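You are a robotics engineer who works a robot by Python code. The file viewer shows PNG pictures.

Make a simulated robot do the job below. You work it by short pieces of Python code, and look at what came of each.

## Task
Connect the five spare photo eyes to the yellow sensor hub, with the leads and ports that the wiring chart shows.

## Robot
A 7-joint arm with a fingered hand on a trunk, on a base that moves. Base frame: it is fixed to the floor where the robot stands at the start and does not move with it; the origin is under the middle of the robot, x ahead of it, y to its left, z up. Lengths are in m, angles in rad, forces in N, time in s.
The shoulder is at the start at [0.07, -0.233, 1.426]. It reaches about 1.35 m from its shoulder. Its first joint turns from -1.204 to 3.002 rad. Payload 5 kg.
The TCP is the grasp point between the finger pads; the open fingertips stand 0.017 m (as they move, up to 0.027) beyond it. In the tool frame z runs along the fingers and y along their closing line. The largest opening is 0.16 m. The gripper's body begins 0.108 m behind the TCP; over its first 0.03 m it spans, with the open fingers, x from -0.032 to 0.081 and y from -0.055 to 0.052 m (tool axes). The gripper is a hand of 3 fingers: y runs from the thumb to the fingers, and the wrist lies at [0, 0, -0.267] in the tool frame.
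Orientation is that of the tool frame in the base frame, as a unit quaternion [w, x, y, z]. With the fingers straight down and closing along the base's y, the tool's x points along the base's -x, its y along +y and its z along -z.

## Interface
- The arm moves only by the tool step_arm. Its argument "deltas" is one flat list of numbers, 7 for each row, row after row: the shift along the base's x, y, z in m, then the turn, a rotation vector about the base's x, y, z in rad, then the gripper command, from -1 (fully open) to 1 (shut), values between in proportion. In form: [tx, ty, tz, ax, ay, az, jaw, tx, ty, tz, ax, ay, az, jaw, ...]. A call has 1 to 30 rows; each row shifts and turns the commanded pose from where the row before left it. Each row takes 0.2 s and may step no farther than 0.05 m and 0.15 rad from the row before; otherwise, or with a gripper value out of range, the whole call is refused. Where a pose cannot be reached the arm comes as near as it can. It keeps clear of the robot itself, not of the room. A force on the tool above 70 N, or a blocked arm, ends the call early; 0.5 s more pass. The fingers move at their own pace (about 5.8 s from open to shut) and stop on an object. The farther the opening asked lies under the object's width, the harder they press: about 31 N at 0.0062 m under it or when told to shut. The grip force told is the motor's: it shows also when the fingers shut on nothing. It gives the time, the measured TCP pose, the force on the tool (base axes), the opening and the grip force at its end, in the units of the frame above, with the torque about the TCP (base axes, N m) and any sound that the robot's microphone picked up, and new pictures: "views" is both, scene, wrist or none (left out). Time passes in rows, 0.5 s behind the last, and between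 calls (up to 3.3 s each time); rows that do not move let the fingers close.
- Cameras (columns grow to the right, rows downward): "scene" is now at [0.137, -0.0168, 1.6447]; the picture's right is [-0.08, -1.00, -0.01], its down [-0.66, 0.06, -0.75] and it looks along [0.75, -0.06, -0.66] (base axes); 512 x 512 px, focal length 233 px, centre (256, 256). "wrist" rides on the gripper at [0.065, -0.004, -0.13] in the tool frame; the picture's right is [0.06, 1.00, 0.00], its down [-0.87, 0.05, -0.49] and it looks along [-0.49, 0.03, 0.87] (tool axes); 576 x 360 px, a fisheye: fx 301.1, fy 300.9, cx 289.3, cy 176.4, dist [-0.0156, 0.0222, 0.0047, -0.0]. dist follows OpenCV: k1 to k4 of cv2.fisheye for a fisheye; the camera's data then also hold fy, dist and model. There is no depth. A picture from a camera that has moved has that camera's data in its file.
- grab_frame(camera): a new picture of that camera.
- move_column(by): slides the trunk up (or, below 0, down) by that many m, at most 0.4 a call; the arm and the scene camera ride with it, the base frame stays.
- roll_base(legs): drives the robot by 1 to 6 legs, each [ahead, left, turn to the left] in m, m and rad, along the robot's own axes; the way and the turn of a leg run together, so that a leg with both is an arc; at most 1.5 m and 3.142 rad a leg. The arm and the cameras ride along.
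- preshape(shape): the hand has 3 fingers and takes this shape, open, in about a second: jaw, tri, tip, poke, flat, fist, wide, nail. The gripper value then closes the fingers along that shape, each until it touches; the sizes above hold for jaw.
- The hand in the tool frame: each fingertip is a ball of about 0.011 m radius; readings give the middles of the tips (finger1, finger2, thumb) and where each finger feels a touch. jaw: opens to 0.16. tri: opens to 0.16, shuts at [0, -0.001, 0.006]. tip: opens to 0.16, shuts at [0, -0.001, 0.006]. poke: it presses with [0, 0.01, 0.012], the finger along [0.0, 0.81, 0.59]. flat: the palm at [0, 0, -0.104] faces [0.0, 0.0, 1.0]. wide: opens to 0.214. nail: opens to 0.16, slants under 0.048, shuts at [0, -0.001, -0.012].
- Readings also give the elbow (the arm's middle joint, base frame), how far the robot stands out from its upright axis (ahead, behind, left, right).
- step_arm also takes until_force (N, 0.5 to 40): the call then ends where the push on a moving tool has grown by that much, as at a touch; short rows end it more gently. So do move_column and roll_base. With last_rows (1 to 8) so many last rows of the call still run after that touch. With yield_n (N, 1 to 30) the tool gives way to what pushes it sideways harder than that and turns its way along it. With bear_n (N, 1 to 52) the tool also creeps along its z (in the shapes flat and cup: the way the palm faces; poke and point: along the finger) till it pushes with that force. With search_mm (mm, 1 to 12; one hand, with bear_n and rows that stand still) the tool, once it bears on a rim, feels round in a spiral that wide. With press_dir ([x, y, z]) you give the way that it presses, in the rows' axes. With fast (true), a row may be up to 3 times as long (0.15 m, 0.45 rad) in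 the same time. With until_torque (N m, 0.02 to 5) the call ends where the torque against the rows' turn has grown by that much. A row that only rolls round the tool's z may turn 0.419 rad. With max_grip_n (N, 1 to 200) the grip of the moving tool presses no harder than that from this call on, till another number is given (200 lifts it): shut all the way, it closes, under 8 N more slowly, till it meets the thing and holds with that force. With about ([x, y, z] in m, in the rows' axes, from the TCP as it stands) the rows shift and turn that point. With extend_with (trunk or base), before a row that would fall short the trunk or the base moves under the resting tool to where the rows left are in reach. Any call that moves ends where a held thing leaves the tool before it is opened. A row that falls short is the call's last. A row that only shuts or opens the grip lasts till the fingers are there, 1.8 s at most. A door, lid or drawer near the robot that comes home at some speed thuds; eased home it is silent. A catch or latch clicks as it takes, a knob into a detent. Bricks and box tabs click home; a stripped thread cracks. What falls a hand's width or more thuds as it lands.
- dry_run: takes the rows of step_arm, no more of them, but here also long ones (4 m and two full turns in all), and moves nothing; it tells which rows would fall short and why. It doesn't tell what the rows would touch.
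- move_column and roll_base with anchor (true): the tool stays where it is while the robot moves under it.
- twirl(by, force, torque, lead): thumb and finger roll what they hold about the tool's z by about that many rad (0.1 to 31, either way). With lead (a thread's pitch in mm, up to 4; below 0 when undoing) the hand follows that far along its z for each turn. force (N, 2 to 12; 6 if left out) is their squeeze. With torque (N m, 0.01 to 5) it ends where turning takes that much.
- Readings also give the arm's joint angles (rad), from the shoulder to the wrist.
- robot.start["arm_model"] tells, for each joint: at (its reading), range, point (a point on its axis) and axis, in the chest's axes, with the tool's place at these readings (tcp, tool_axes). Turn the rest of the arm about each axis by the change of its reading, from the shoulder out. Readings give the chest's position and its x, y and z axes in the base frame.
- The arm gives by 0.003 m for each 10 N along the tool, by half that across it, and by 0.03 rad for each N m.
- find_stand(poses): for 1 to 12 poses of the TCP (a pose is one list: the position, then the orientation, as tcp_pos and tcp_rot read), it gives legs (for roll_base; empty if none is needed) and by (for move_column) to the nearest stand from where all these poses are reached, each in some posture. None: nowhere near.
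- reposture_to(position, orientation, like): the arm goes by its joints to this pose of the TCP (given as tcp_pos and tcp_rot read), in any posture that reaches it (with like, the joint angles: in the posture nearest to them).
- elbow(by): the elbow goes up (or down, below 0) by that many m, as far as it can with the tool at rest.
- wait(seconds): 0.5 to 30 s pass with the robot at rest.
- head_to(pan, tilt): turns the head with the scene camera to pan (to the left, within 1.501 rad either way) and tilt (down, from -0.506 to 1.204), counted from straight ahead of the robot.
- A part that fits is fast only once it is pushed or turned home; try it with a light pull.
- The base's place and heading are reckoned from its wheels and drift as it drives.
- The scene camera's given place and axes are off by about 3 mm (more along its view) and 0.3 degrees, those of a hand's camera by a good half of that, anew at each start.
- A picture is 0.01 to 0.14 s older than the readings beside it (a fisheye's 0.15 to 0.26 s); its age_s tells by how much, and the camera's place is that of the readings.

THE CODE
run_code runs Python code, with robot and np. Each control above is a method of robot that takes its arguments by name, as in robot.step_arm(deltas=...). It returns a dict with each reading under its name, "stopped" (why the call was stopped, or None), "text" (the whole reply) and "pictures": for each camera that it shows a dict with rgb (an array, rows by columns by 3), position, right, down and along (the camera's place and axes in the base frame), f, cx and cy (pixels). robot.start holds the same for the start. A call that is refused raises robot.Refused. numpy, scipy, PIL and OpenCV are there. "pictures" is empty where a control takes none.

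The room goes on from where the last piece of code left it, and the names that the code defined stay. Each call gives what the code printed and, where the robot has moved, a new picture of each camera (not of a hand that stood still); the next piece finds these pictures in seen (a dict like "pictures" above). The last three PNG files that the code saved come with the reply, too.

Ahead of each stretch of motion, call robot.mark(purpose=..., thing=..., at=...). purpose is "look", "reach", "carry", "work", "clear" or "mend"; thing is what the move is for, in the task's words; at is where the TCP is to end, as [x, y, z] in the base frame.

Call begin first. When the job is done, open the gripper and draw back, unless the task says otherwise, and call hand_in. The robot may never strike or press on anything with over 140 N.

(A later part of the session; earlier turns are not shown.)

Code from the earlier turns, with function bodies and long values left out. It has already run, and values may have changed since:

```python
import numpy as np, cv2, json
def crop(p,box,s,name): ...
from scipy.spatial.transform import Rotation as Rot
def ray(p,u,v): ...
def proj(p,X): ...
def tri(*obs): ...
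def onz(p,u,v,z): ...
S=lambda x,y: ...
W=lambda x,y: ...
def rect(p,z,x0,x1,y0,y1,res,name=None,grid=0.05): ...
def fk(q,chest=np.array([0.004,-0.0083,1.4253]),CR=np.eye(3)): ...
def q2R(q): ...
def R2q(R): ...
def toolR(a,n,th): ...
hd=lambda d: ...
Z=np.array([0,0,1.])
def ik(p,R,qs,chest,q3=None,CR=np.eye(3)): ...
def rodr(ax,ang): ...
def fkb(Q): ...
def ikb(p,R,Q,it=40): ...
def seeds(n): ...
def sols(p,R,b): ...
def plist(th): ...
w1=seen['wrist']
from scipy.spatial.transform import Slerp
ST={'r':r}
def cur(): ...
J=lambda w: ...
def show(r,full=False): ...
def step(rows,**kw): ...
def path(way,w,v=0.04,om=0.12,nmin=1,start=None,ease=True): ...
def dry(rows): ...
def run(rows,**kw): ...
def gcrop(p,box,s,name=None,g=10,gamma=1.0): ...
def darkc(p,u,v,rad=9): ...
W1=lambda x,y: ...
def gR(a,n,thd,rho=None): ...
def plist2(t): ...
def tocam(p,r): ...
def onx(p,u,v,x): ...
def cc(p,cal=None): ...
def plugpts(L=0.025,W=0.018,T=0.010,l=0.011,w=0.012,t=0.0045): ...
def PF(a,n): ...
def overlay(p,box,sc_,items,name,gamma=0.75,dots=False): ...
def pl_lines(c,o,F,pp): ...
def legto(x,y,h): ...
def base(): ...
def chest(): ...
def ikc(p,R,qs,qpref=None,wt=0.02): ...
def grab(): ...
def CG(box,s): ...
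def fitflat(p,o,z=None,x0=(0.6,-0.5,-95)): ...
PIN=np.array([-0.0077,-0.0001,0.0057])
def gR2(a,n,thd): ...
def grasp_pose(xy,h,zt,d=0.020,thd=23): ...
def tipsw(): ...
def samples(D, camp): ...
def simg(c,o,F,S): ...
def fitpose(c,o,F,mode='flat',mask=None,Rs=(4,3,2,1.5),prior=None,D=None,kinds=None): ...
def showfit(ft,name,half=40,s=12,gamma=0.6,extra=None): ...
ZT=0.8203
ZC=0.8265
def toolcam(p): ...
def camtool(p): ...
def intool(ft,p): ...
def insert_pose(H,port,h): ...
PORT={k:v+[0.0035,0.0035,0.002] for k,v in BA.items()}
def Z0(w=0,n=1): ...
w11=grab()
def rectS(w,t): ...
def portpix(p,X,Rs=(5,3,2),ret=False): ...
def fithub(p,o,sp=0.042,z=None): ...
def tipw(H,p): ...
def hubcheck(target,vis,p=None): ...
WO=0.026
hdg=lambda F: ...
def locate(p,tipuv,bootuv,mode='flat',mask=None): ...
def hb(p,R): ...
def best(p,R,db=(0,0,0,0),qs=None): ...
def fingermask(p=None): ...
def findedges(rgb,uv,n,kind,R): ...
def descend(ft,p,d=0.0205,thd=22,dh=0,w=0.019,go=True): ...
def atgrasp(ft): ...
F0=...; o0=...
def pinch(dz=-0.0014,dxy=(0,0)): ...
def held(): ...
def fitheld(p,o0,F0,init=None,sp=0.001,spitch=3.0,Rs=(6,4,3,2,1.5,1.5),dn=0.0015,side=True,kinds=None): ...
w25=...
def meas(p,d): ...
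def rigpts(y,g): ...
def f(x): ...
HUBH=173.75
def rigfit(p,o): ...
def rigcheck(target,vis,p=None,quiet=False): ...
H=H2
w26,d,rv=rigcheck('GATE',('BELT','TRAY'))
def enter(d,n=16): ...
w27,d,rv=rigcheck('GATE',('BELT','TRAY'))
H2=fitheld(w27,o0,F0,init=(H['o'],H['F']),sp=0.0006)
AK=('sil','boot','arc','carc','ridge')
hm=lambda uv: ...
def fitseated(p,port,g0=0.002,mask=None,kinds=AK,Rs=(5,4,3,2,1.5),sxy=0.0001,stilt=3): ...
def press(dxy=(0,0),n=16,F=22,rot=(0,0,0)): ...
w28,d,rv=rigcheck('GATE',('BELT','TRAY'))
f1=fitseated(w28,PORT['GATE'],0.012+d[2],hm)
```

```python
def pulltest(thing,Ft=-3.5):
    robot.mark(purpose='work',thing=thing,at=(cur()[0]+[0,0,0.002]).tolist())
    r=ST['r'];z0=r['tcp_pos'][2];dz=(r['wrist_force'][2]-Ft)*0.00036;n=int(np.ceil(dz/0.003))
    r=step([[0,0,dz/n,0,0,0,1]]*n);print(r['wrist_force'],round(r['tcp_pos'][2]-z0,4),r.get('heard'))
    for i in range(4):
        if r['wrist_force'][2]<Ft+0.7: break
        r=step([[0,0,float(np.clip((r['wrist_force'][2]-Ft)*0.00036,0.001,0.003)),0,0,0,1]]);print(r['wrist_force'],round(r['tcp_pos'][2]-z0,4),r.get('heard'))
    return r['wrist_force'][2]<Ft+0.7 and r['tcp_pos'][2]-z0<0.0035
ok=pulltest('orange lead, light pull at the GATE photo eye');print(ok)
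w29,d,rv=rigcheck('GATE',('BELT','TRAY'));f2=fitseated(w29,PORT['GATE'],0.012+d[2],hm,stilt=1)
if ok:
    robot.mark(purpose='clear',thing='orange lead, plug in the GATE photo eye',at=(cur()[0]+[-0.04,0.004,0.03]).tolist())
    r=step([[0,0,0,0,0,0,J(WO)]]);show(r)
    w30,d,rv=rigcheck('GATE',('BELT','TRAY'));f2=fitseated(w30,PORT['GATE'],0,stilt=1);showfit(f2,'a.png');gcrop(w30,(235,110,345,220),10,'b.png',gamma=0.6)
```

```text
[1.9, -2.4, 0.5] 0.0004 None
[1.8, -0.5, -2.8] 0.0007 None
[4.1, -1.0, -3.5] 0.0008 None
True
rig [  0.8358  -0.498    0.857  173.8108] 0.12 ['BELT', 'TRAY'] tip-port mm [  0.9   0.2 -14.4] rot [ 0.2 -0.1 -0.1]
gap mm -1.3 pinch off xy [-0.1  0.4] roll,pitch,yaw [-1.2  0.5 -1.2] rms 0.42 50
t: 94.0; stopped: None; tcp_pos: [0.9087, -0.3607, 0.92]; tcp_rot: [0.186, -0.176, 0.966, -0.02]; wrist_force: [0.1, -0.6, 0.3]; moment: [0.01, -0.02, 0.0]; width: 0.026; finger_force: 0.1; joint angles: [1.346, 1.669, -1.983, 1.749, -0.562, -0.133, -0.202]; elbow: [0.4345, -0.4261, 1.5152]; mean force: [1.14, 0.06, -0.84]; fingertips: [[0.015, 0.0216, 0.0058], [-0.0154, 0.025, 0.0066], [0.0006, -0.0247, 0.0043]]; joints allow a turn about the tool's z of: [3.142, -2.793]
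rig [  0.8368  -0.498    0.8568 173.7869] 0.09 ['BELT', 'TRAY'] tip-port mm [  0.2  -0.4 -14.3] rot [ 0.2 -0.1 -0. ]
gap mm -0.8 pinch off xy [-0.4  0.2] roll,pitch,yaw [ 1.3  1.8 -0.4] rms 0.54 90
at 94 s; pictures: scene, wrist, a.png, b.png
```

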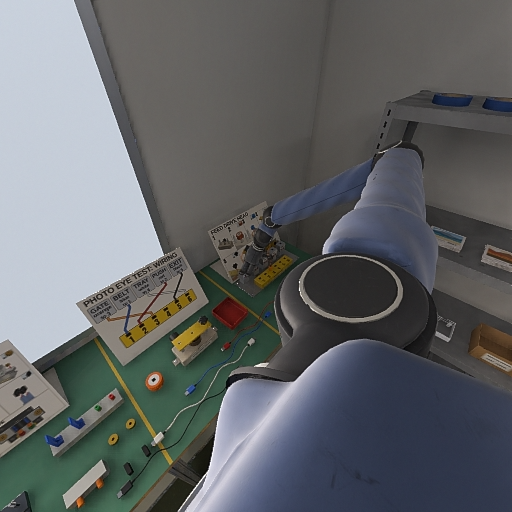

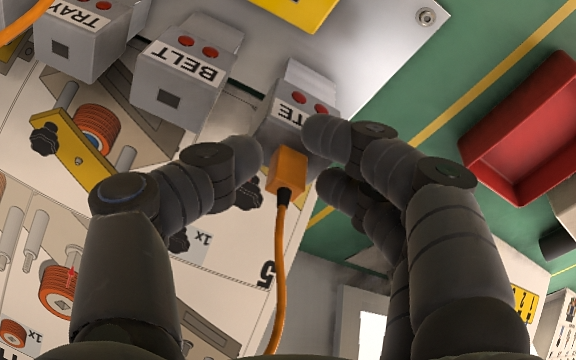

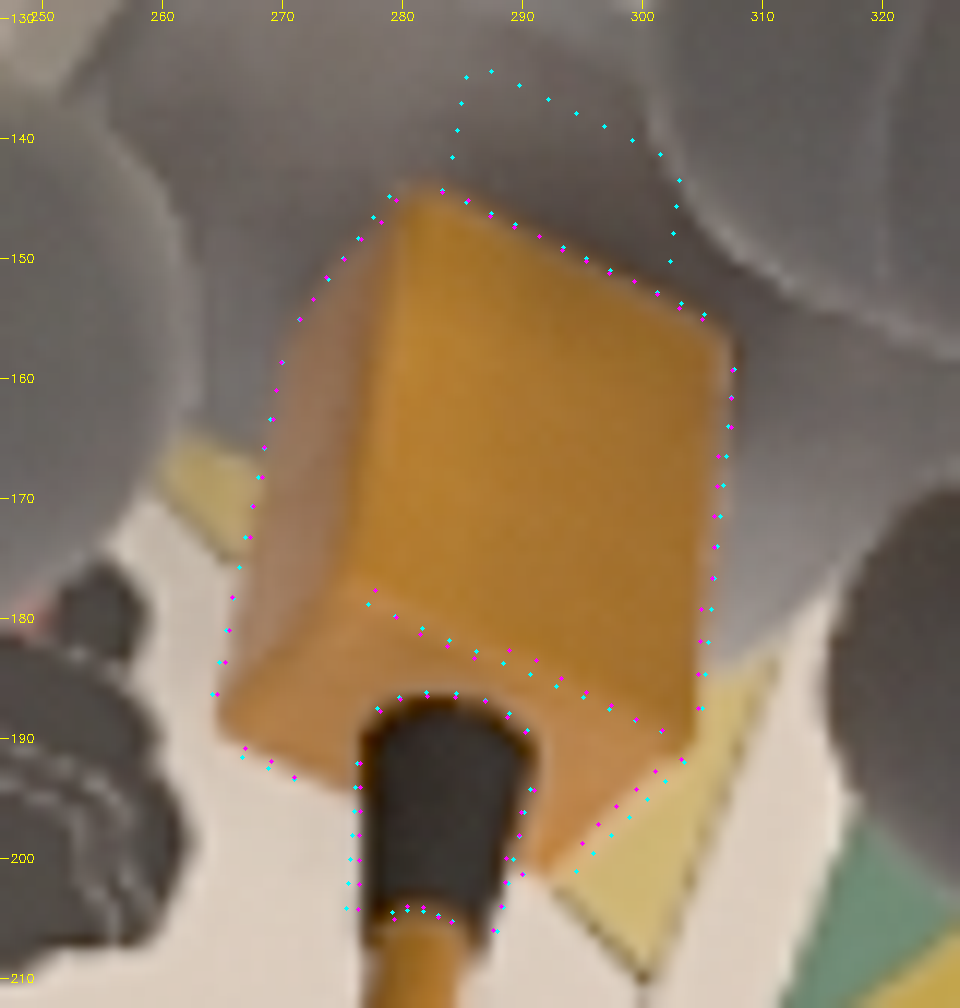

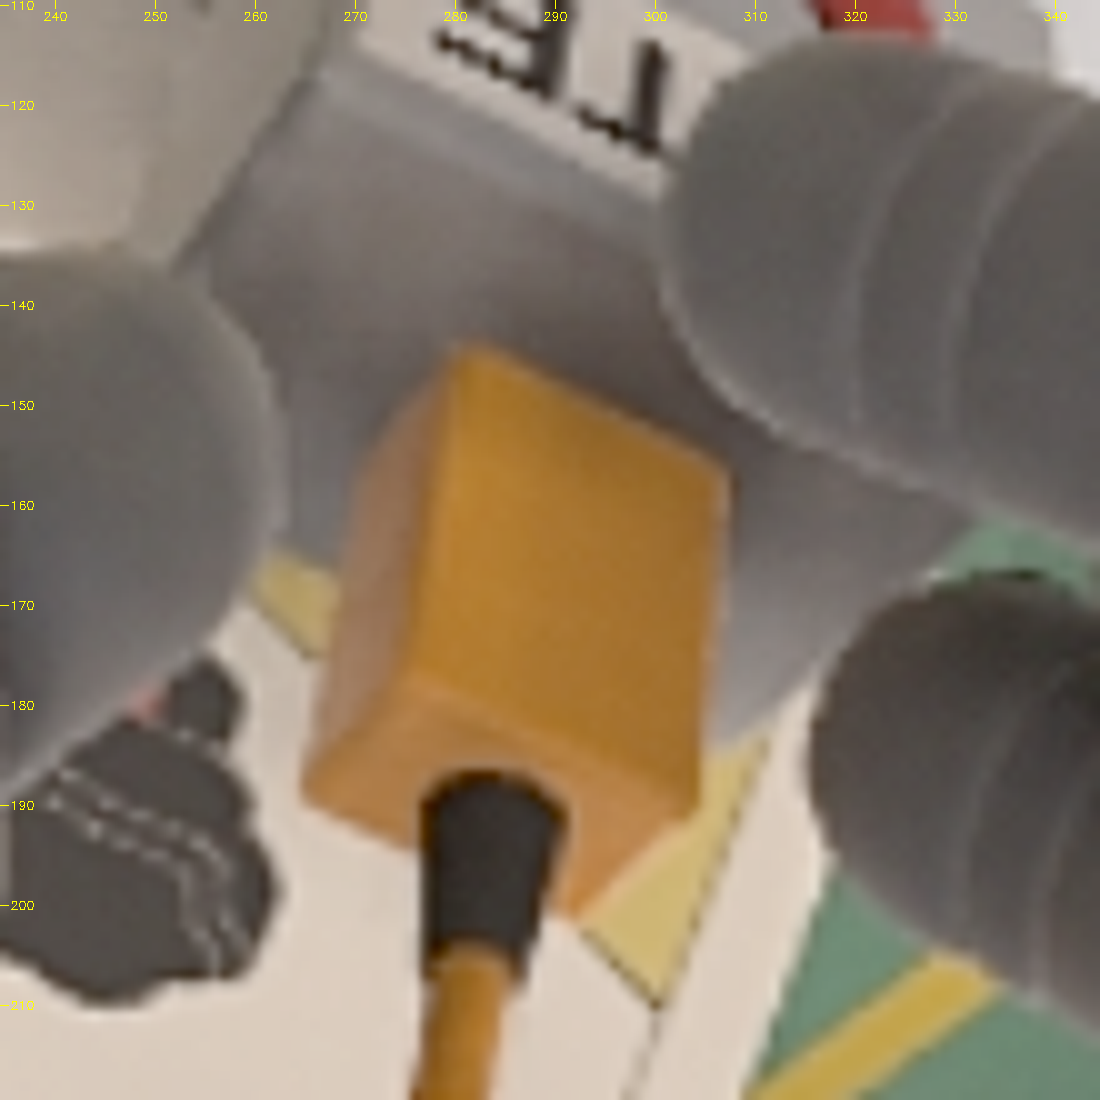

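```python
def port_grasp(port,thd,d=0.019):
    R=gR2(-Z,hd(HUBH),thd);P=np.array(port)+[0,0,d]+0.002*hd(HUBH);return P-R@PIN,R
p,R=cur()
pq,Rq=port_grasp(PORT['p3'],12)
pre=pq+0.055*hd(HUBH)+[0,0,0.025]
mid=Slerp([0,1],Rot.from_matrix([R,Rq]))([0.3]).as_matrix()[0]
rows=path([(p+[-0.025,0.003,0.018],R),([0.80,-0.375,0.94],mid),(pre,Rq)],WO,v=0.02)
t=dry(np.r_[rows,[np.r_[pq-pre,0,0,0,J(WO)]]]);print(len(rows),t)
robot.mark(purpose='mend',thing='orange lead, plug not fully home in hub port 3',at=pq.tolist())
if 'every row' in t:
    r=run(np.r_[rows,Z0(WO)]);show(r);w31=grab();gcrop(w31,(0,0,576,360),2,'b.png',g=50)
    crop(robot.grab_frame(camera='scene')['pictures']['scene'],(190,200,320,350),7,'a.png')
```

```text
13 every row is in reach
fingertips at the last pose, as now bent (base frame): [[0.81, -0.462, 0.873], [0.838, -0.45, 0.878], [0.835, -0.502, 0.879]]
t: 97.2; stopped: None; tcp_pos: [0.7714, -0.4726, 0.907]; tcp_rot: [0.1, -0.13, 0.986, -0.01]; wrist_force: [0.8, -0.3, -0.5]; moment: [0.03, -0.02, 0.02]; width: 0.0265; finger_force: 0.1; joint angles: [1.288, 1.791, -1.977, 1.658, -0.682, 0.002, -0.253]; elbow: [0.3697, -0.4294, 1.5367]; fingertips: [[0.015, 0.0243, 0.0063], [-0.0145, 0.0239, 0.0064], [0.0006, -0.0247, 0.0043]]; joints allow a turn about the tool's z of: [3.316, -2.793]
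at 97 s; pictures: scene, wrist, b.png, a.png
```

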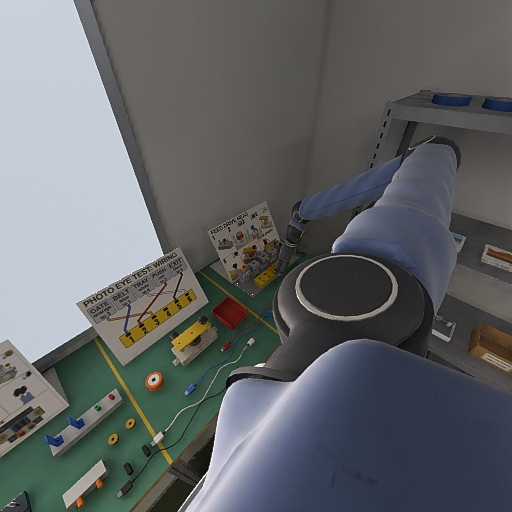

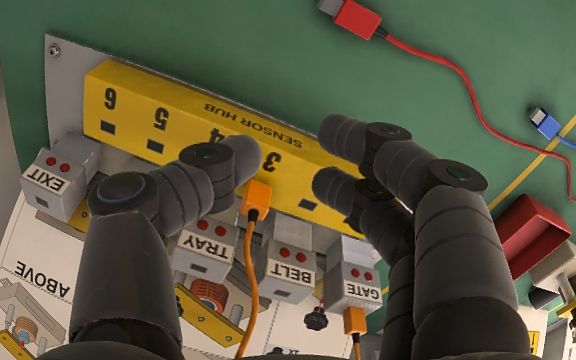

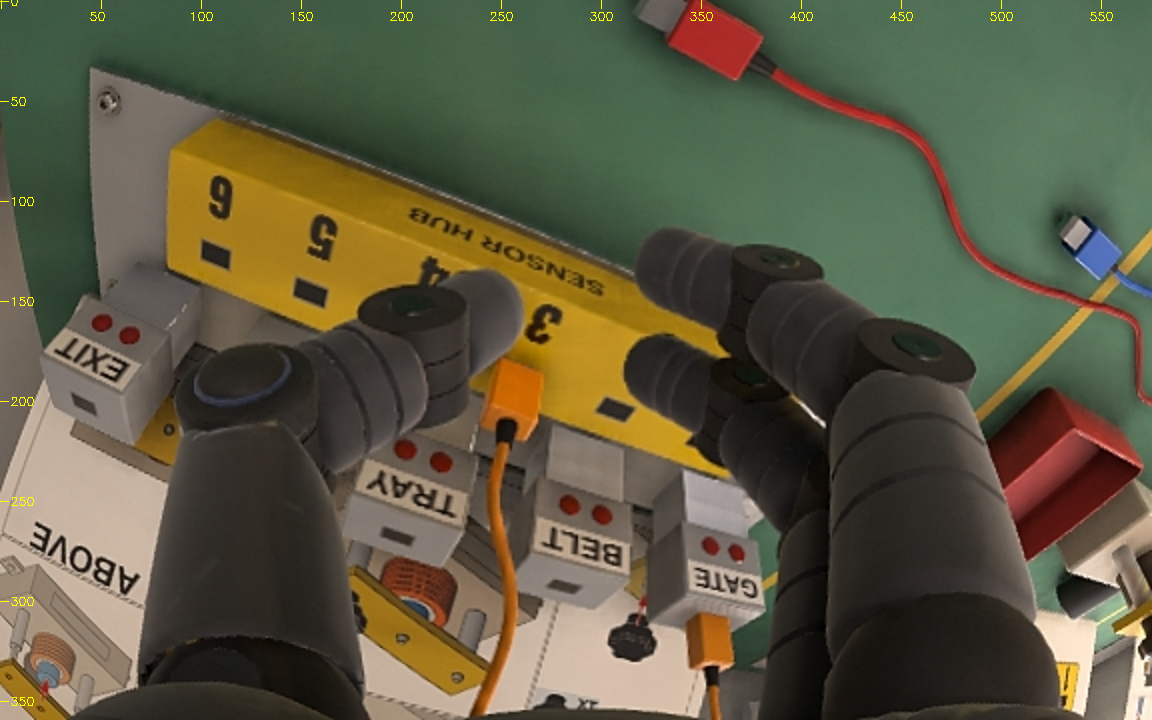

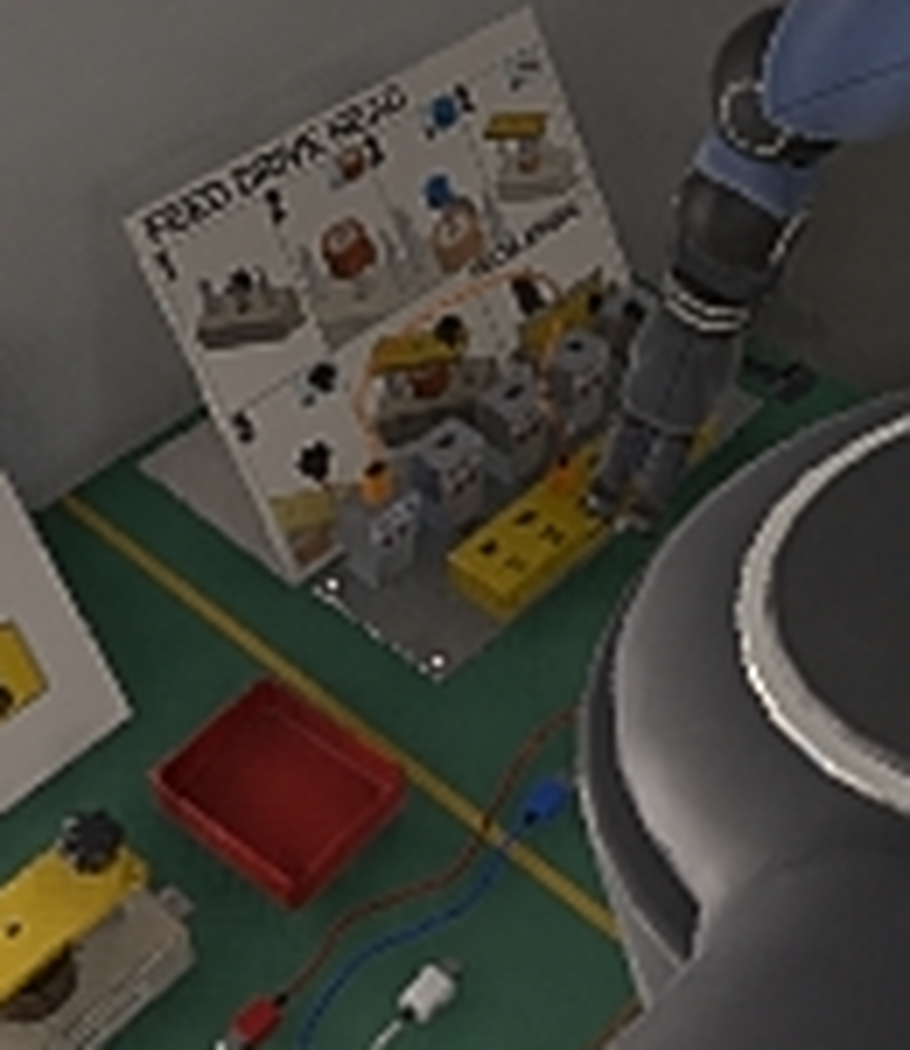

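```python
_,d,rv=rigcheck('p3',('p2','p5','p6','EXIT','TRAY','BELT'),w31)
BK=('sil','boot','arc','carc','ridge')
f1=fitseated(w31,PORT['p3'],0,stilt=1);f2=fitseated(w31,PORT['GATE'],0,stilt=1)
pq,Rq=port_grasp(PORT['p3'],12,d=0.021)
pq=pq-0.002*hd(HUBH-90)
rows=path([(pq+0.02*hd(HUBH)+[0,0,0.004],Rq),(pq,Rq)],WO,v=0.012,start=camtool(w31))
r=run(np.r_[rows,Z0(WO)]);show(r)
w32,d,rv=rigcheck('p3',('p4','p5','p6'));f1=fitseated(w32,PORT['p3'],0,stilt=1,mask=fingermask());o0,F0=intool(f1,w32)
print((1e3*(np.array(r['fingertips'])-o0)@F0).round(1).tolist());showfit(f1,'a.png');
```

```text
rig [  0.8354  -0.4979   0.856  173.9789] 0.3 ['p2', 'p5', 'p6', 'EXIT', 'TRAY', 'BELT'] tip-port mm [-58.1   7.9  15.1] rot [ 0.5 10.  -5.6]
gap mm 1.6 pinch off xy [-0.7  0.4] roll,pitch,yaw [ 0.3  1.9 -0.3] rms 0.34 91
gap mm -0.9 pinch off xy [0.2 0.7] roll,pitch,yaw [-0.6 -0.4 -1.7] rms 0.36 89
t: 98.8; stopped: None; tcp_pos: [0.8292, -0.481, 0.8812]; tcp_rot: [0.099, -0.13, 0.987, -0.009]; wrist_force: [0.4, 0.2, 0.2]; moment: [-0.01, -0.03, -0.01]; width: 0.0265; finger_force: 0.1; joint angles: [1.269, 1.672, -1.986, 1.532, -0.654, 0.051, -0.227]; elbow: [0.436, -0.425, 1.5168]; fingertips: [[0.015, 0.0243, 0.0063], [-0.0145, 0.0239, 0.0064], [0.0006, -0.0247, 0.0043]]; joints allow a turn about the tool's z of: [3.142, -2.793]
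rig [  0.8351  -0.4982   0.8552 173.8972] 0.15 ['p4', 'p5', 'p6'] tip-port mm [ -1.4  -0.2 -10.9] rot [ 0.7 10.2 -5.5]
gap mm 1.2 pinch off xy [-0.4  0.2] roll,pitch,yaw [ 0.1  1.5 -0.1] rms 0.41 87
[[-14.6, 12.5, 29.8], [-19.5, 22.6, 2.5], [-20.4, -28.2, -0.5]]
at 99 s; pictures: scene, wrist, a.png
```

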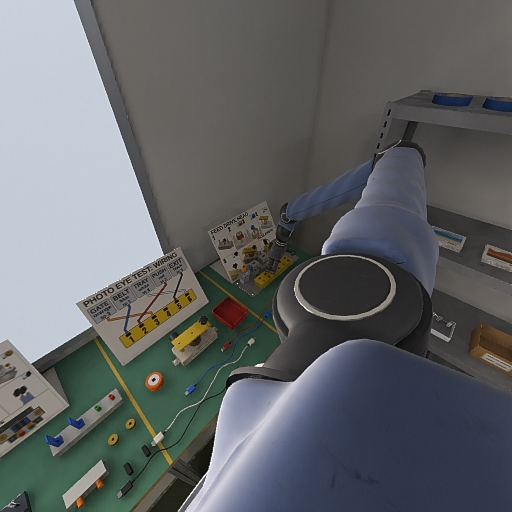

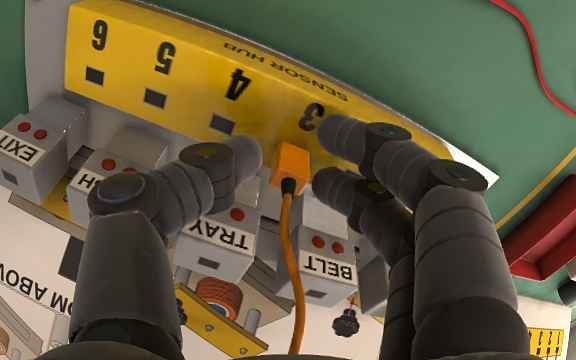

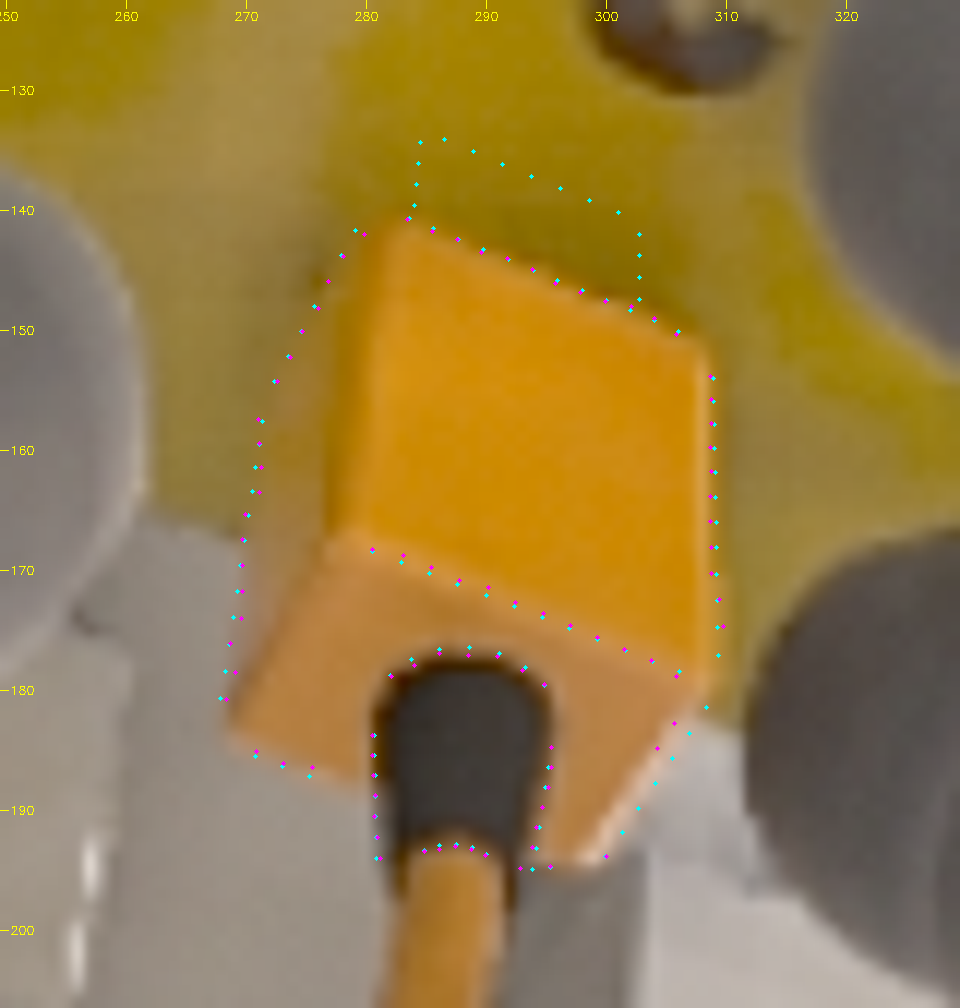

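```python
r=step([[0.0005,-0.0003,0.0012,0,0,0.085,J(0.019)],[0,0,0,0,0,0,1],[0,0,0,0,0,0,1]]);show(r)
if held():
    r=press((0,0),7,22)
    w33,d,rv=rigcheck('p3',('p4','p5','p6'));hm2=lambda uv:(uv[:,1]-0.35*(uv[:,0]-280)>166)&((uv[:,0]>278)|(uv[:,1]>183))
    f1=fitseated(w33,PORT['p3'],0,stilt=1,mask=hm2);showfit(f1,'a.png')
```

```text
t: 101.1; stopped: None; tcp_pos: [0.8307, -0.4812, 0.8808]; tcp_rot: [0.098, -0.171, 0.98, -0.004]; wrist_force: [1.7, -0.8, -0.5]; moment: [0.01, -0.01, 0.02]; width: 0.0069; finger_force: 18.4; joint angles: [1.26, 1.67, -1.976, 1.52, -0.658, 0.077, -0.312]; elbow: [0.4374, -0.4236, 1.5181]; mean force: [1.24, -1.19, -0.05]; fingertips: [[0.0151, 0.0006, 0.0022], [-0.0151, 0.0168, 0.007], [-0.0001, -0.0151, 0.0035]]; touch: [None, [-0.0117, 0.0098, 0.0056], [-0.0038, -0.006, 0.0039]]; joints allow a turn about the tool's z of: [3.316, -2.618]
t: 103.1; stopped: None; tcp_pos: [0.8312, -0.4809, 0.8781]; tcp_rot: [0.102, -0.17, 0.98, -0.005]; wrist_force: [1.4, -3.1, 14.3]; moment: [0.06, -0.11, -0.03]; width: 0.0056; finger_force: 30.8; joint angles: [1.251, 1.663, -1.981, 1.513, -0.641, 0.08, -0.307]; elbow: [0.4368, -0.4242, 1.5175]; fingertips: [[0.0148, -0.004, 0.0016], [-0.0151, 0.0168, 0.007], [-0.0002, -0.013, 0.0029]]; touch: [None, [-0.0119, 0.0104, 0.0058], [-0.0018, -0.0061, 0.0038]]; joints allow a turn about the tool's z of: [3.316, -2.618]; heard: snap
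rig [  0.8357  -0.4981   0.8564 173.8183] 0.07 ['p4', 'p5', 'p6'] tip-port mm [  0.4  -0.2 -13.5] rot [ 0.3  9.9 -0.8]
gap mm -0.1 pinch off xy [-0.3  1. ] roll,pitch,yaw [-3.7  1.2 -2.5] rms 0.41 50
at 103 s; pictures: scene, wrist, a.png
```

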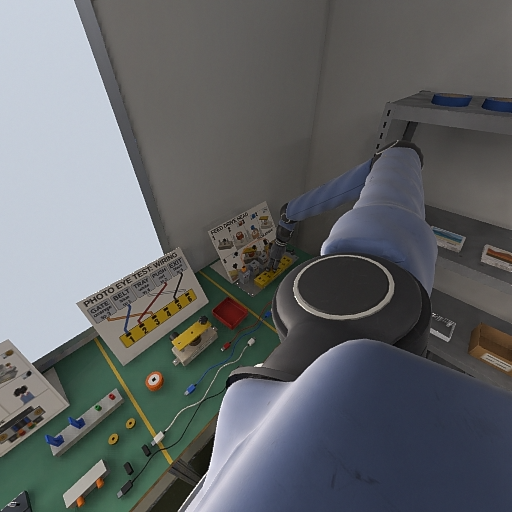

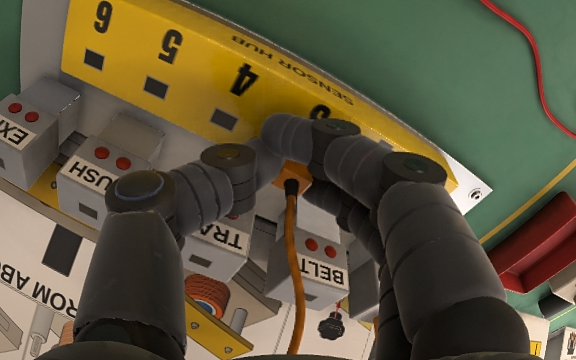

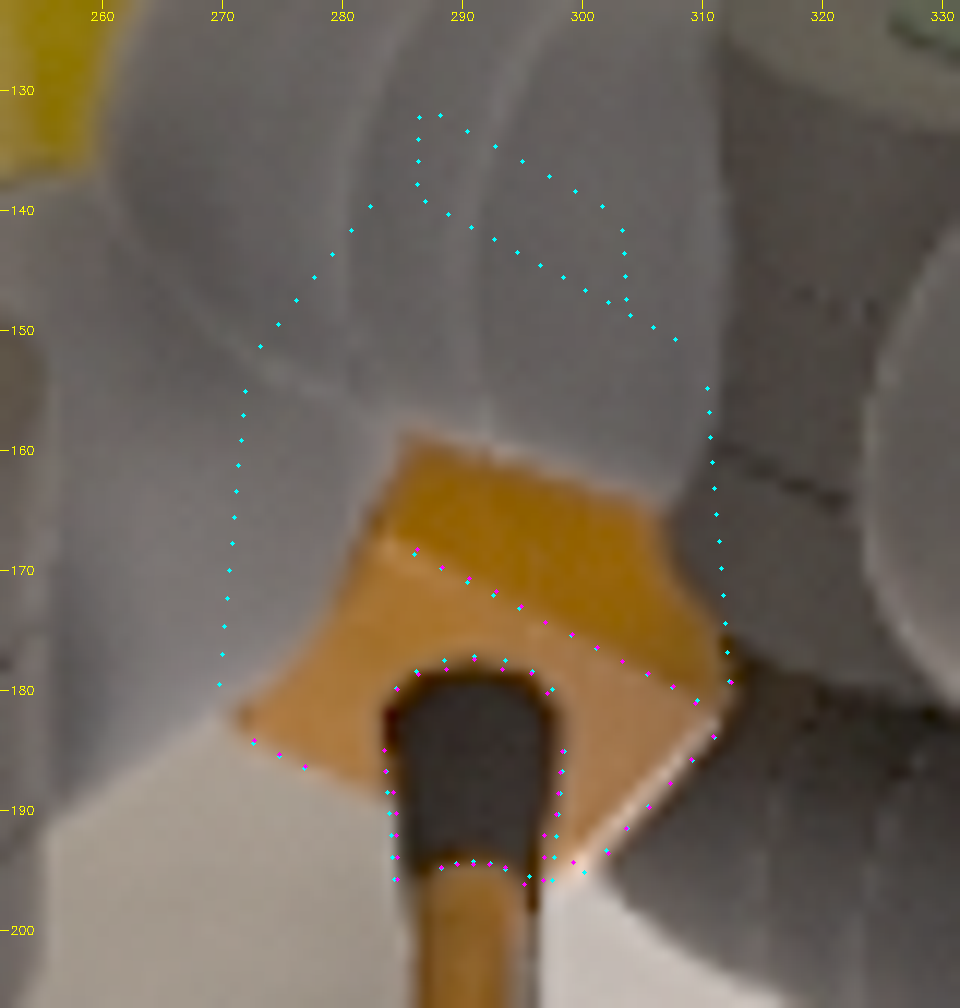

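```python
def release(thing,target,vis,w=WO,up=0.0):
    robot.mark(purpose='clear',thing=thing,at=(cur()[0]+[-0.04,0.004,0.03]).tolist())
    r=step([[0,0,0,0,0,0,J(w)]]);show(r)
    p,d,rv=rigcheck(target,vis);f=fitseated(p,PORT[target],0,stilt=1,mask=fingermask());gcrop(p,(235,110,345,220),8,'a.png',gamma=0.6);return p
ok=pulltest('orange lead, light pull at hub port 3');print(ok)
if ok: w34=release('orange lead, plug in hub port 3','p3',('p4','p5','p6'))
fr=fitpose(cc(w31),[0.7035,-0.465,ZC],PF(hd(-96.3),Z),'flat',Rs=(8,5,3,2),mask=lambda uv:uv[:,1]>3);print(fr['o'],hdg(fr['F']),fr['rms'])
for thd in (22,17):
    prd,Rrd=grasp_pose(fr['o'][:2],hdg(fr['F']),ZT,thd=thd);hb(prd+[0,0,0.002],Rrd)
```

```text
[1.6, -2.5, 4.6] 0.0012 None
[3.5, -2.2, -0.3] 0.0018 None
[4.3, -2.9, 0.3] 0.0033 None
[2.7, -3.3, -2.0] 0.0035 None
[2.4, -2.2, -4.9] 0.0037 None
False
[ 0.7023 -0.4667  0.8265] -96.80409627034717 0.75
  tDIP [ 0.74  -0.423] clear over bench 0.0064
  tMCP [ 0.767 -0.388] clear over bench 0.0088
  tCMC [ 0.761 -0.339] clear over bench 0.03
  f2DIP [ 0.674 -0.419] clear over bench 0.0156
  f2PIP [ 0.666 -0.385] clear over bench 0.0324
  f2MCP [ 0.684 -0.337] clear over bench 0.0452
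  palmA [ 0.761 -0.331] clear over bench 0.0162
  palmB [ 0.67 -0.33] clear over bench 0.0495
  wrist [ 0.745 -0.199] clear over bench 0.0691
  tDIP [ 0.74  -0.422] clear over bench 0.0039
  tMCP [ 0.767 -0.387] clear over bench 0.003
  tCMC [ 0.762 -0.336] clear over bench 0.0199
  f2DIP [ 0.674 -0.418] clear over bench 0.0135
  f2PIP [ 0.666 -0.382] clear over bench 0.0273
  f2MCP [ 0.685 -0.334] clear over bench 0.0358
  palmA [ 0.761 -0.331] clear over bench 0.0055
  palmB [ 0.671 -0.327] clear over bench 0.0396
  wrist [ 0.746 -0.191] clear over bench 0.0468
at 106 s; pictures: scene, wrist
```

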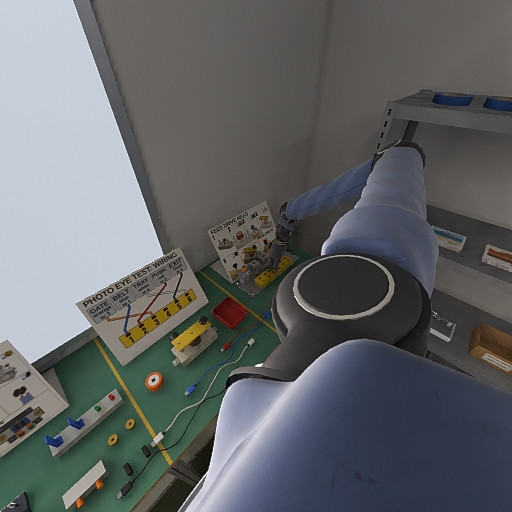

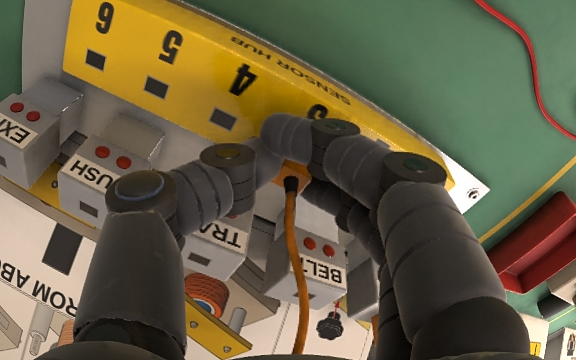

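```python
w34,d,rv=rigcheck('p3',('p4','p5','p6'))
f1=fitseated(w34,PORT['p3'],0,stilt=1,mask=hm2);f1=fitseated(w34,PORT['p3'],0,stilt=.05,mask=hm2)
_,d,rv=rigcheck('p3',('p4','p5','p6'),w33);f1=fitseated(w33,PORT['p3'],0,stilt=.05,mask=hm2)
_,d,rv=rigcheck('p3',('p4','p5','p6'),w32);f1=fitseated(w32,PORT['p3'],0,stilt=.05,mask=hm2)
```

```text
rig [  0.8357  -0.4974   0.8559 173.9222] 0.13 ['p4', 'p5', 'p6'] tip-port mm [ -1.1   0.4 -11.5] rot [ 0.2 10.5 -0.7]
gap mm -0.0 pinch off xy [-0.9  1.4] roll,pitch,yaw [-1.6  3.  -3.3] rms 0.41 42
gap mm -1.6 pinch off xy [-0.2  2.2] roll,pitch,yaw [ 0.   0.  -0.1] rms 0.45 42
rig [  0.8357  -0.4981   0.8564 173.8252] 0.06 ['p4', 'p5', 'p6'] tip-port mm [  0.4  -0.2 -13.5] rot [ 0.3  9.9 -0.8]
gap mm -0.3 pinch off xy [-0.2  1.3] roll,pitch,yaw [-0.   0.  -0.1] rms 0.5 50
rig [  0.8351  -0.4982   0.8552 173.8994] 0.15 ['p4', 'p5', 'p6'] tip-port mm [ -1.4  -0.2 -10.9] rot [ 0.7 10.2 -5.5]
gap mm 0.4 pinch off xy [-0.1  0.3] roll,pitch,yaw [-0.  0. -0.] rms 0.51 50
at 106 s; pictures: none, as the robot has not moved
```

```python
w35=release('orange lead, plug in hub port 3','p3',('p4','p5','p6'))
prd,Rrd=grasp_pose(fr['o'][:2],hdg(fr['F']),ZT,thd=21)
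prl,Rrl=grasp_pose([0.755,-0.017],84,ZT,thd=21)
pbl,Rbl=grasp_pose([0.75,0.18],85,ZT,thd=21)
pbr,Rbr=grasp_pose([0.70,-0.265],-96.3,ZT,thd=21)
QR=[0.36,1.39,-1.48,1.46,-1.17,-1.15,-1.16];QL=[0.6,1.4,-1.6,1.4,-0.5,1.1,1.3]
for db in [(0,0,0,0),(0,0.1,0,0),(0,0.15,0,0),(0,0.15,-0.15,0),(0,0.25,0,0),(0,0.33,0,0),(0,0.1,0.4,0),(0,0.2,0.4,0)]:
    print(db,'rdR',best(prd,Rrd,db,QR)[:3],'rdL',best(prl,Rrl,db,QL)[1:3],'blR',best(pbr,Rbr,db,QR)[1:3],'blL',best(pbl,Rbl,db,QL)[1:3],'PUSH',best(*insert_pose(H,PORT['PUSH'],0),db)[1:3])
```

```text
t: 107.7; stopped: None; tcp_pos: [0.8293, -0.4811, 0.8806]; tcp_rot: [0.096, -0.17, 0.981, -0.006]; wrist_force: [0.2, 0.2, -0.4]; moment: [-0.03, 0.05, 0.01]; width: 0.0265; finger_force: 0.0; joint angles: [1.25, 1.667, -1.965, 1.522, -0.663, 0.073, -0.311]; elbow: [0.4378, -0.4245, 1.5186]; mean force: [0.77, -0.42, -0.29]; fingertips: [[0.0147, 0.0224, 0.006], [-0.0148, 0.0236, 0.0061], [0.0, -0.0246, 0.0034]]; joints allow a turn about the tool's z of: [3.316, -2.618]
rig [  0.8349  -0.4968   0.8554 173.8559] 0.12 ['p4', 'p5', 'p6'] tip-port mm [ -1.2  -0.3 -11.1] rot [ 0.1 10.5 -0.8]
gap mm 0.0 pinch off xy [-0.7  0.9] roll,pitch,yaw [-1.7  2.3 -1.8] rms 0.43 85
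(0, 0, 0, 0) rdR (array([ 1.26,  0.99, -2.57,  1.59, -1.47, -0.71, -0.51]), 0.094, 0.0) rdL (0.0, 0.89) blR (0.318, 0.0) blL (0.0, 0.67) PUSH (0.0, 0.87)
(0, 0.1, 0, 0) rdR (array([ 1.1 ,  1.12, -2.32,  1.42, -1.46, -0.88, -0.73]), 0.0, 0.01) rdL (0.0, 0.92) blR (0.233, 0.0) blL (0.0, 0.76) PUSH (0.0, 0.96)
(0, 0.15, 0, 0) rdR (array([ 0.87,  1.23, -1.95,  1.34, -1.38, -1.01, -0.98]), 0.0, 0.08) rdL (0.0, 0.83) blR (0.171, 0.0) blL (0.0, 0.82) PUSH (0.0, 0.69)
(0, 0.15, -0.15, 0) rdR (array([ 0.01,  1.12, -0.54,  1.4 , -0.91, -1.58, -2.02]), 0.0, 0.42) rdL (0.0, 0.79) blR (0.0, 0.06) blL (0.0, 0.87) PUSH (0.0, 0.6)
(0, 0.25, 0, 0) rdR (array([ 0.05,  1.31, -0.87,  1.22, -0.92, -1.21, -1.73]), 0.0, 0.55) rdL (0.0, 0.63) blR (0.015, 0.0) blL (0.0, 0.97) PUSH (0.077, 0.11)
(0, 0.33, 0, 0) rdR (array([ 0.35,  1.32, -1.31,  1.04, -0.76, -1.01, -1.8 ]), 0.0, 0.71) rdL (0.0, 0.43) blR (0.0, 0.04) blL (0.0, 0.85) PUSH (0.31, 0.11)
(0, 0.1, 0.4, 0) rdR (array([ 0.21,  1.42, -1.65,  1.46, -1.23, -0.81, -0.71]), 0.0, 0.23) rdL (0.0, 0.27) blR (0.001, 0.0) blL (0.0, 0.62) PUSH (0.0, 0.41)
(0, 0.2, 0.4, 0) rdR (array([-0.12,  1.43, -1.37,  1.29, -0.98, -0.75, -0.96]), 0.0, 0.48) rdL (0.0, 0.12) blR (0.0, 0.04) blL (0.0, 0.41) PUSH (0.117, 0.0)
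at 108 s; pictures: scene, wrist, a.png
```

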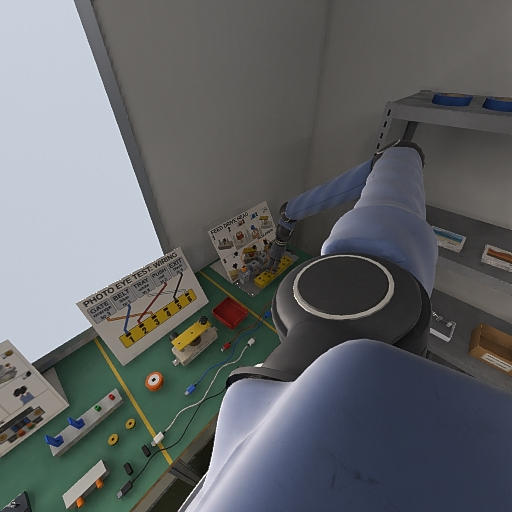

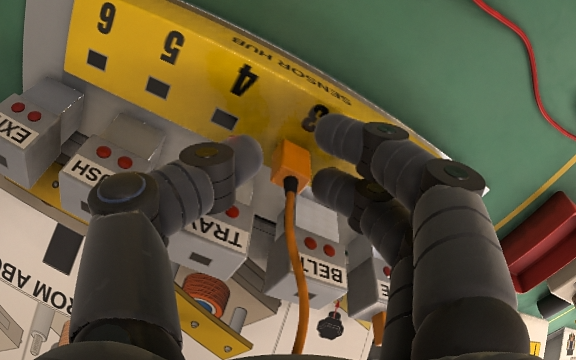

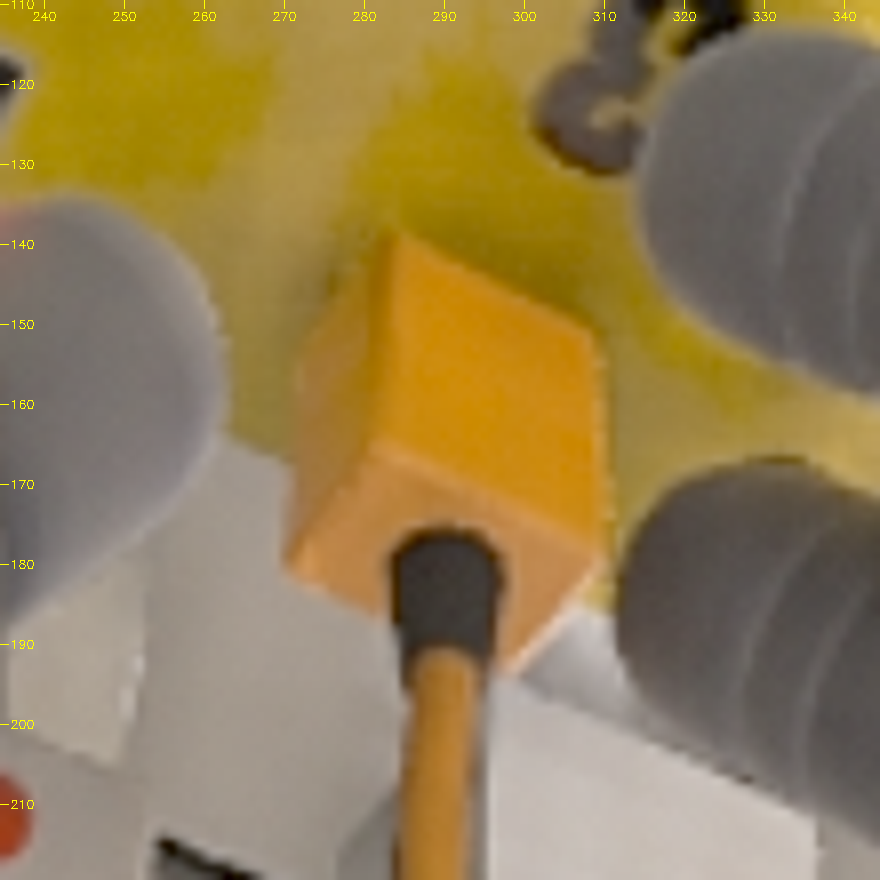

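```python
gcrop(w31,(470,170,576,300),8,'a.png');gcrop(w25,(425,10,576,175),6,'b.png');gcrop(w11,(435,130,576,240),7,'c.png');
```

```text
at 108 s; pictures: a.png, b.png, c.png
```

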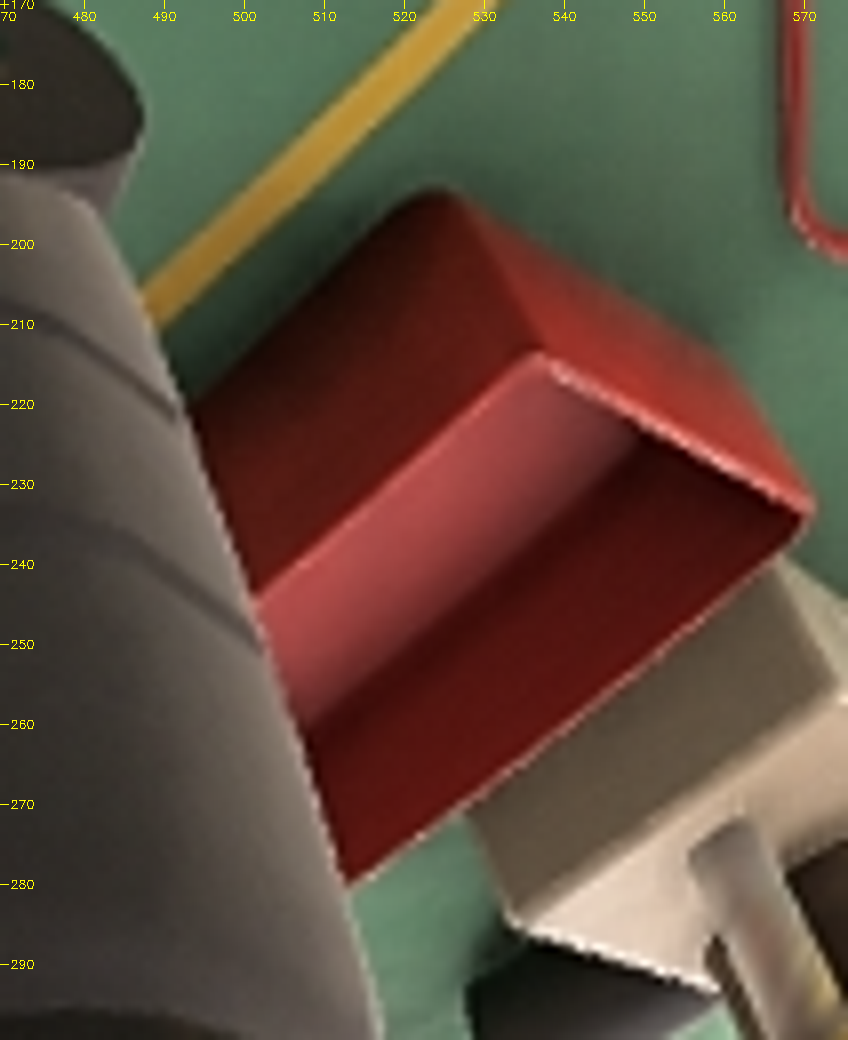

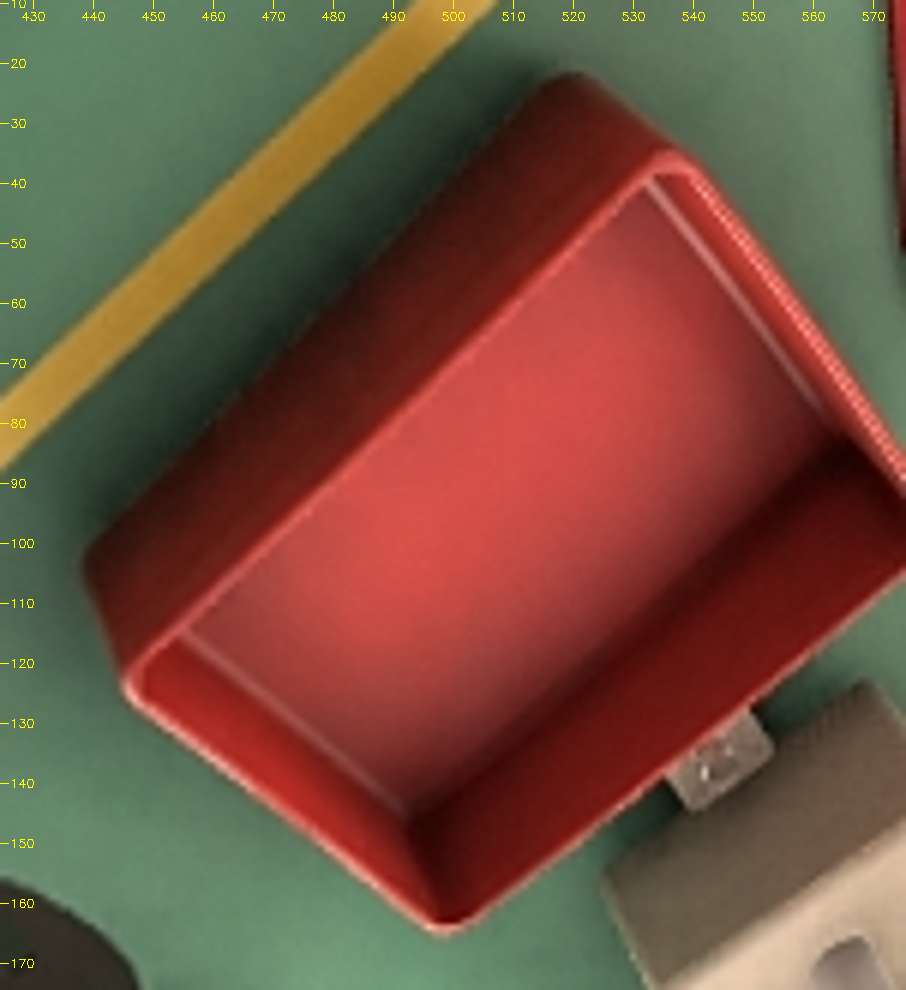

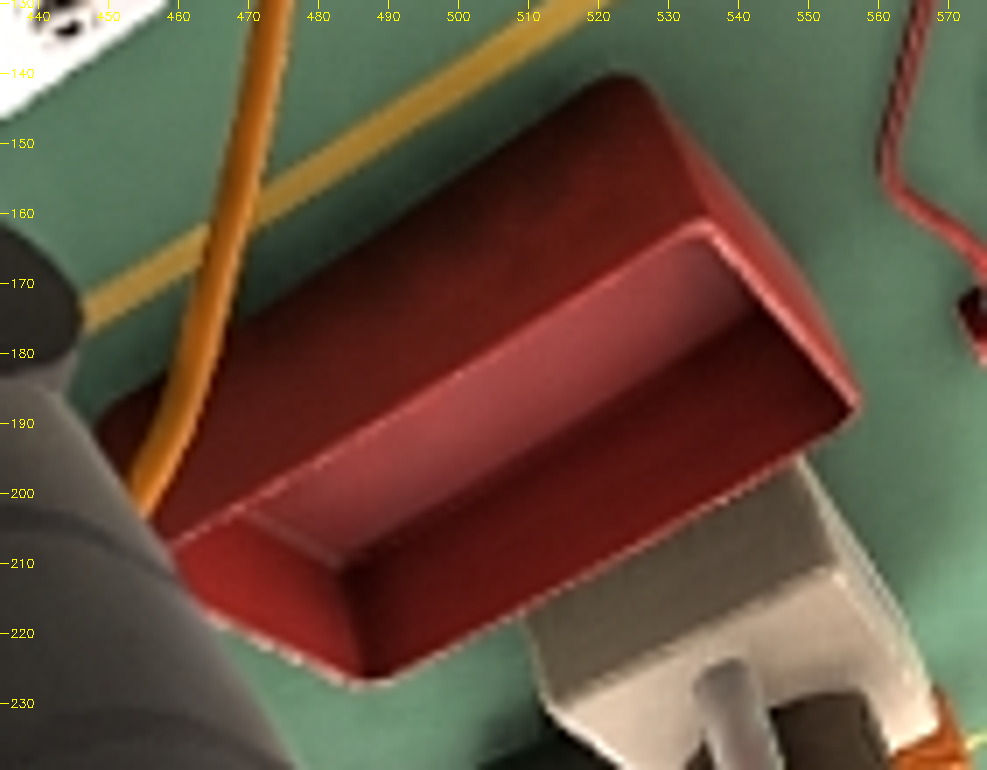

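```python
print('FR',tri((cc(w31),536.5,213.5),(cc(w25),537,34.5),(cc(w11),535,161),(cc(w1),198,79)))
print('FL',tri((cc(w31),571.5,233),(cc(w11),557.5,187.5),(cc(w1),261.5,113.5)))
print('feed head top FR',tri((cc(w31),574,255),(cc(w11),554,211)))
frl=locate(w1,(324,123.5),(300,106.5))
for dh in (0,-8):
    prl,Rrl=grasp_pose(frl['o'][:2]+[0.003,0],hdg(frl['F'])+dh,ZT,thd=21);print(prl);hb(prl+[0,0,0.002],Rrl)
```

```text
FR (array([ 0.7766, -0.2035,  0.8536]), [0.0015, 0.0019, 0.0019, 0.0023])
FL (array([ 0.7806, -0.0978,  0.8512]), [0.0008, 0.0027, 0.003])
feed head top FR (array([ 0.8165, -0.0145,  0.848 ]), [0.0022, 0.0022])
len 0.0462 [ 0.75   -0.0149  0.8265] 83.0 0.31 | free z [ 0.7518 -0.0131  0.8187] 83.0 0.28
[ 0.7474 -0.0371  0.84  ]
  tDIP [ 0.715 -0.059] clear over bench 0.0059
  tMCP [ 0.688 -0.094] clear over bench 0.0077
  tCMC [ 0.694 -0.143] clear over bench 0.028
  f2DIP [ 0.781 -0.063] clear over bench 0.0152
  f2PIP [ 0.789 -0.097] clear over bench 0.0314
  f2MCP [ 0.77  -0.145] clear over bench 0.0434
  palmA [ 0.693 -0.151] clear over bench 0.0141
  palmB [ 0.784 -0.152] clear over bench 0.0475
  wrist [ 0.709 -0.284] clear over bench 0.0647
[ 0.7444 -0.0361  0.84  ]
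  tDIP [ 0.709 -0.053] clear over bench 0.0059
  tMCP [ 0.678 -0.084] clear over bench 0.0077
  tCMC [ 0.676 -0.134] clear over bench 0.028
  f2DIP [ 0.774 -0.066] clear over bench 0.0152
  f2PIP [ 0.777 -0.101] clear over bench 0.0314
  f2MCP [ 0.752 -0.146] clear over bench 0.0434
  palmA [ 0.675 -0.141] clear over bench 0.0141
  palmB [ 0.765 -0.155] clear over bench 0.0475
  wrist [ 0.672 -0.276] clear over bench 0.0647
at 108 s; pictures: none, as the robot has not moved
```

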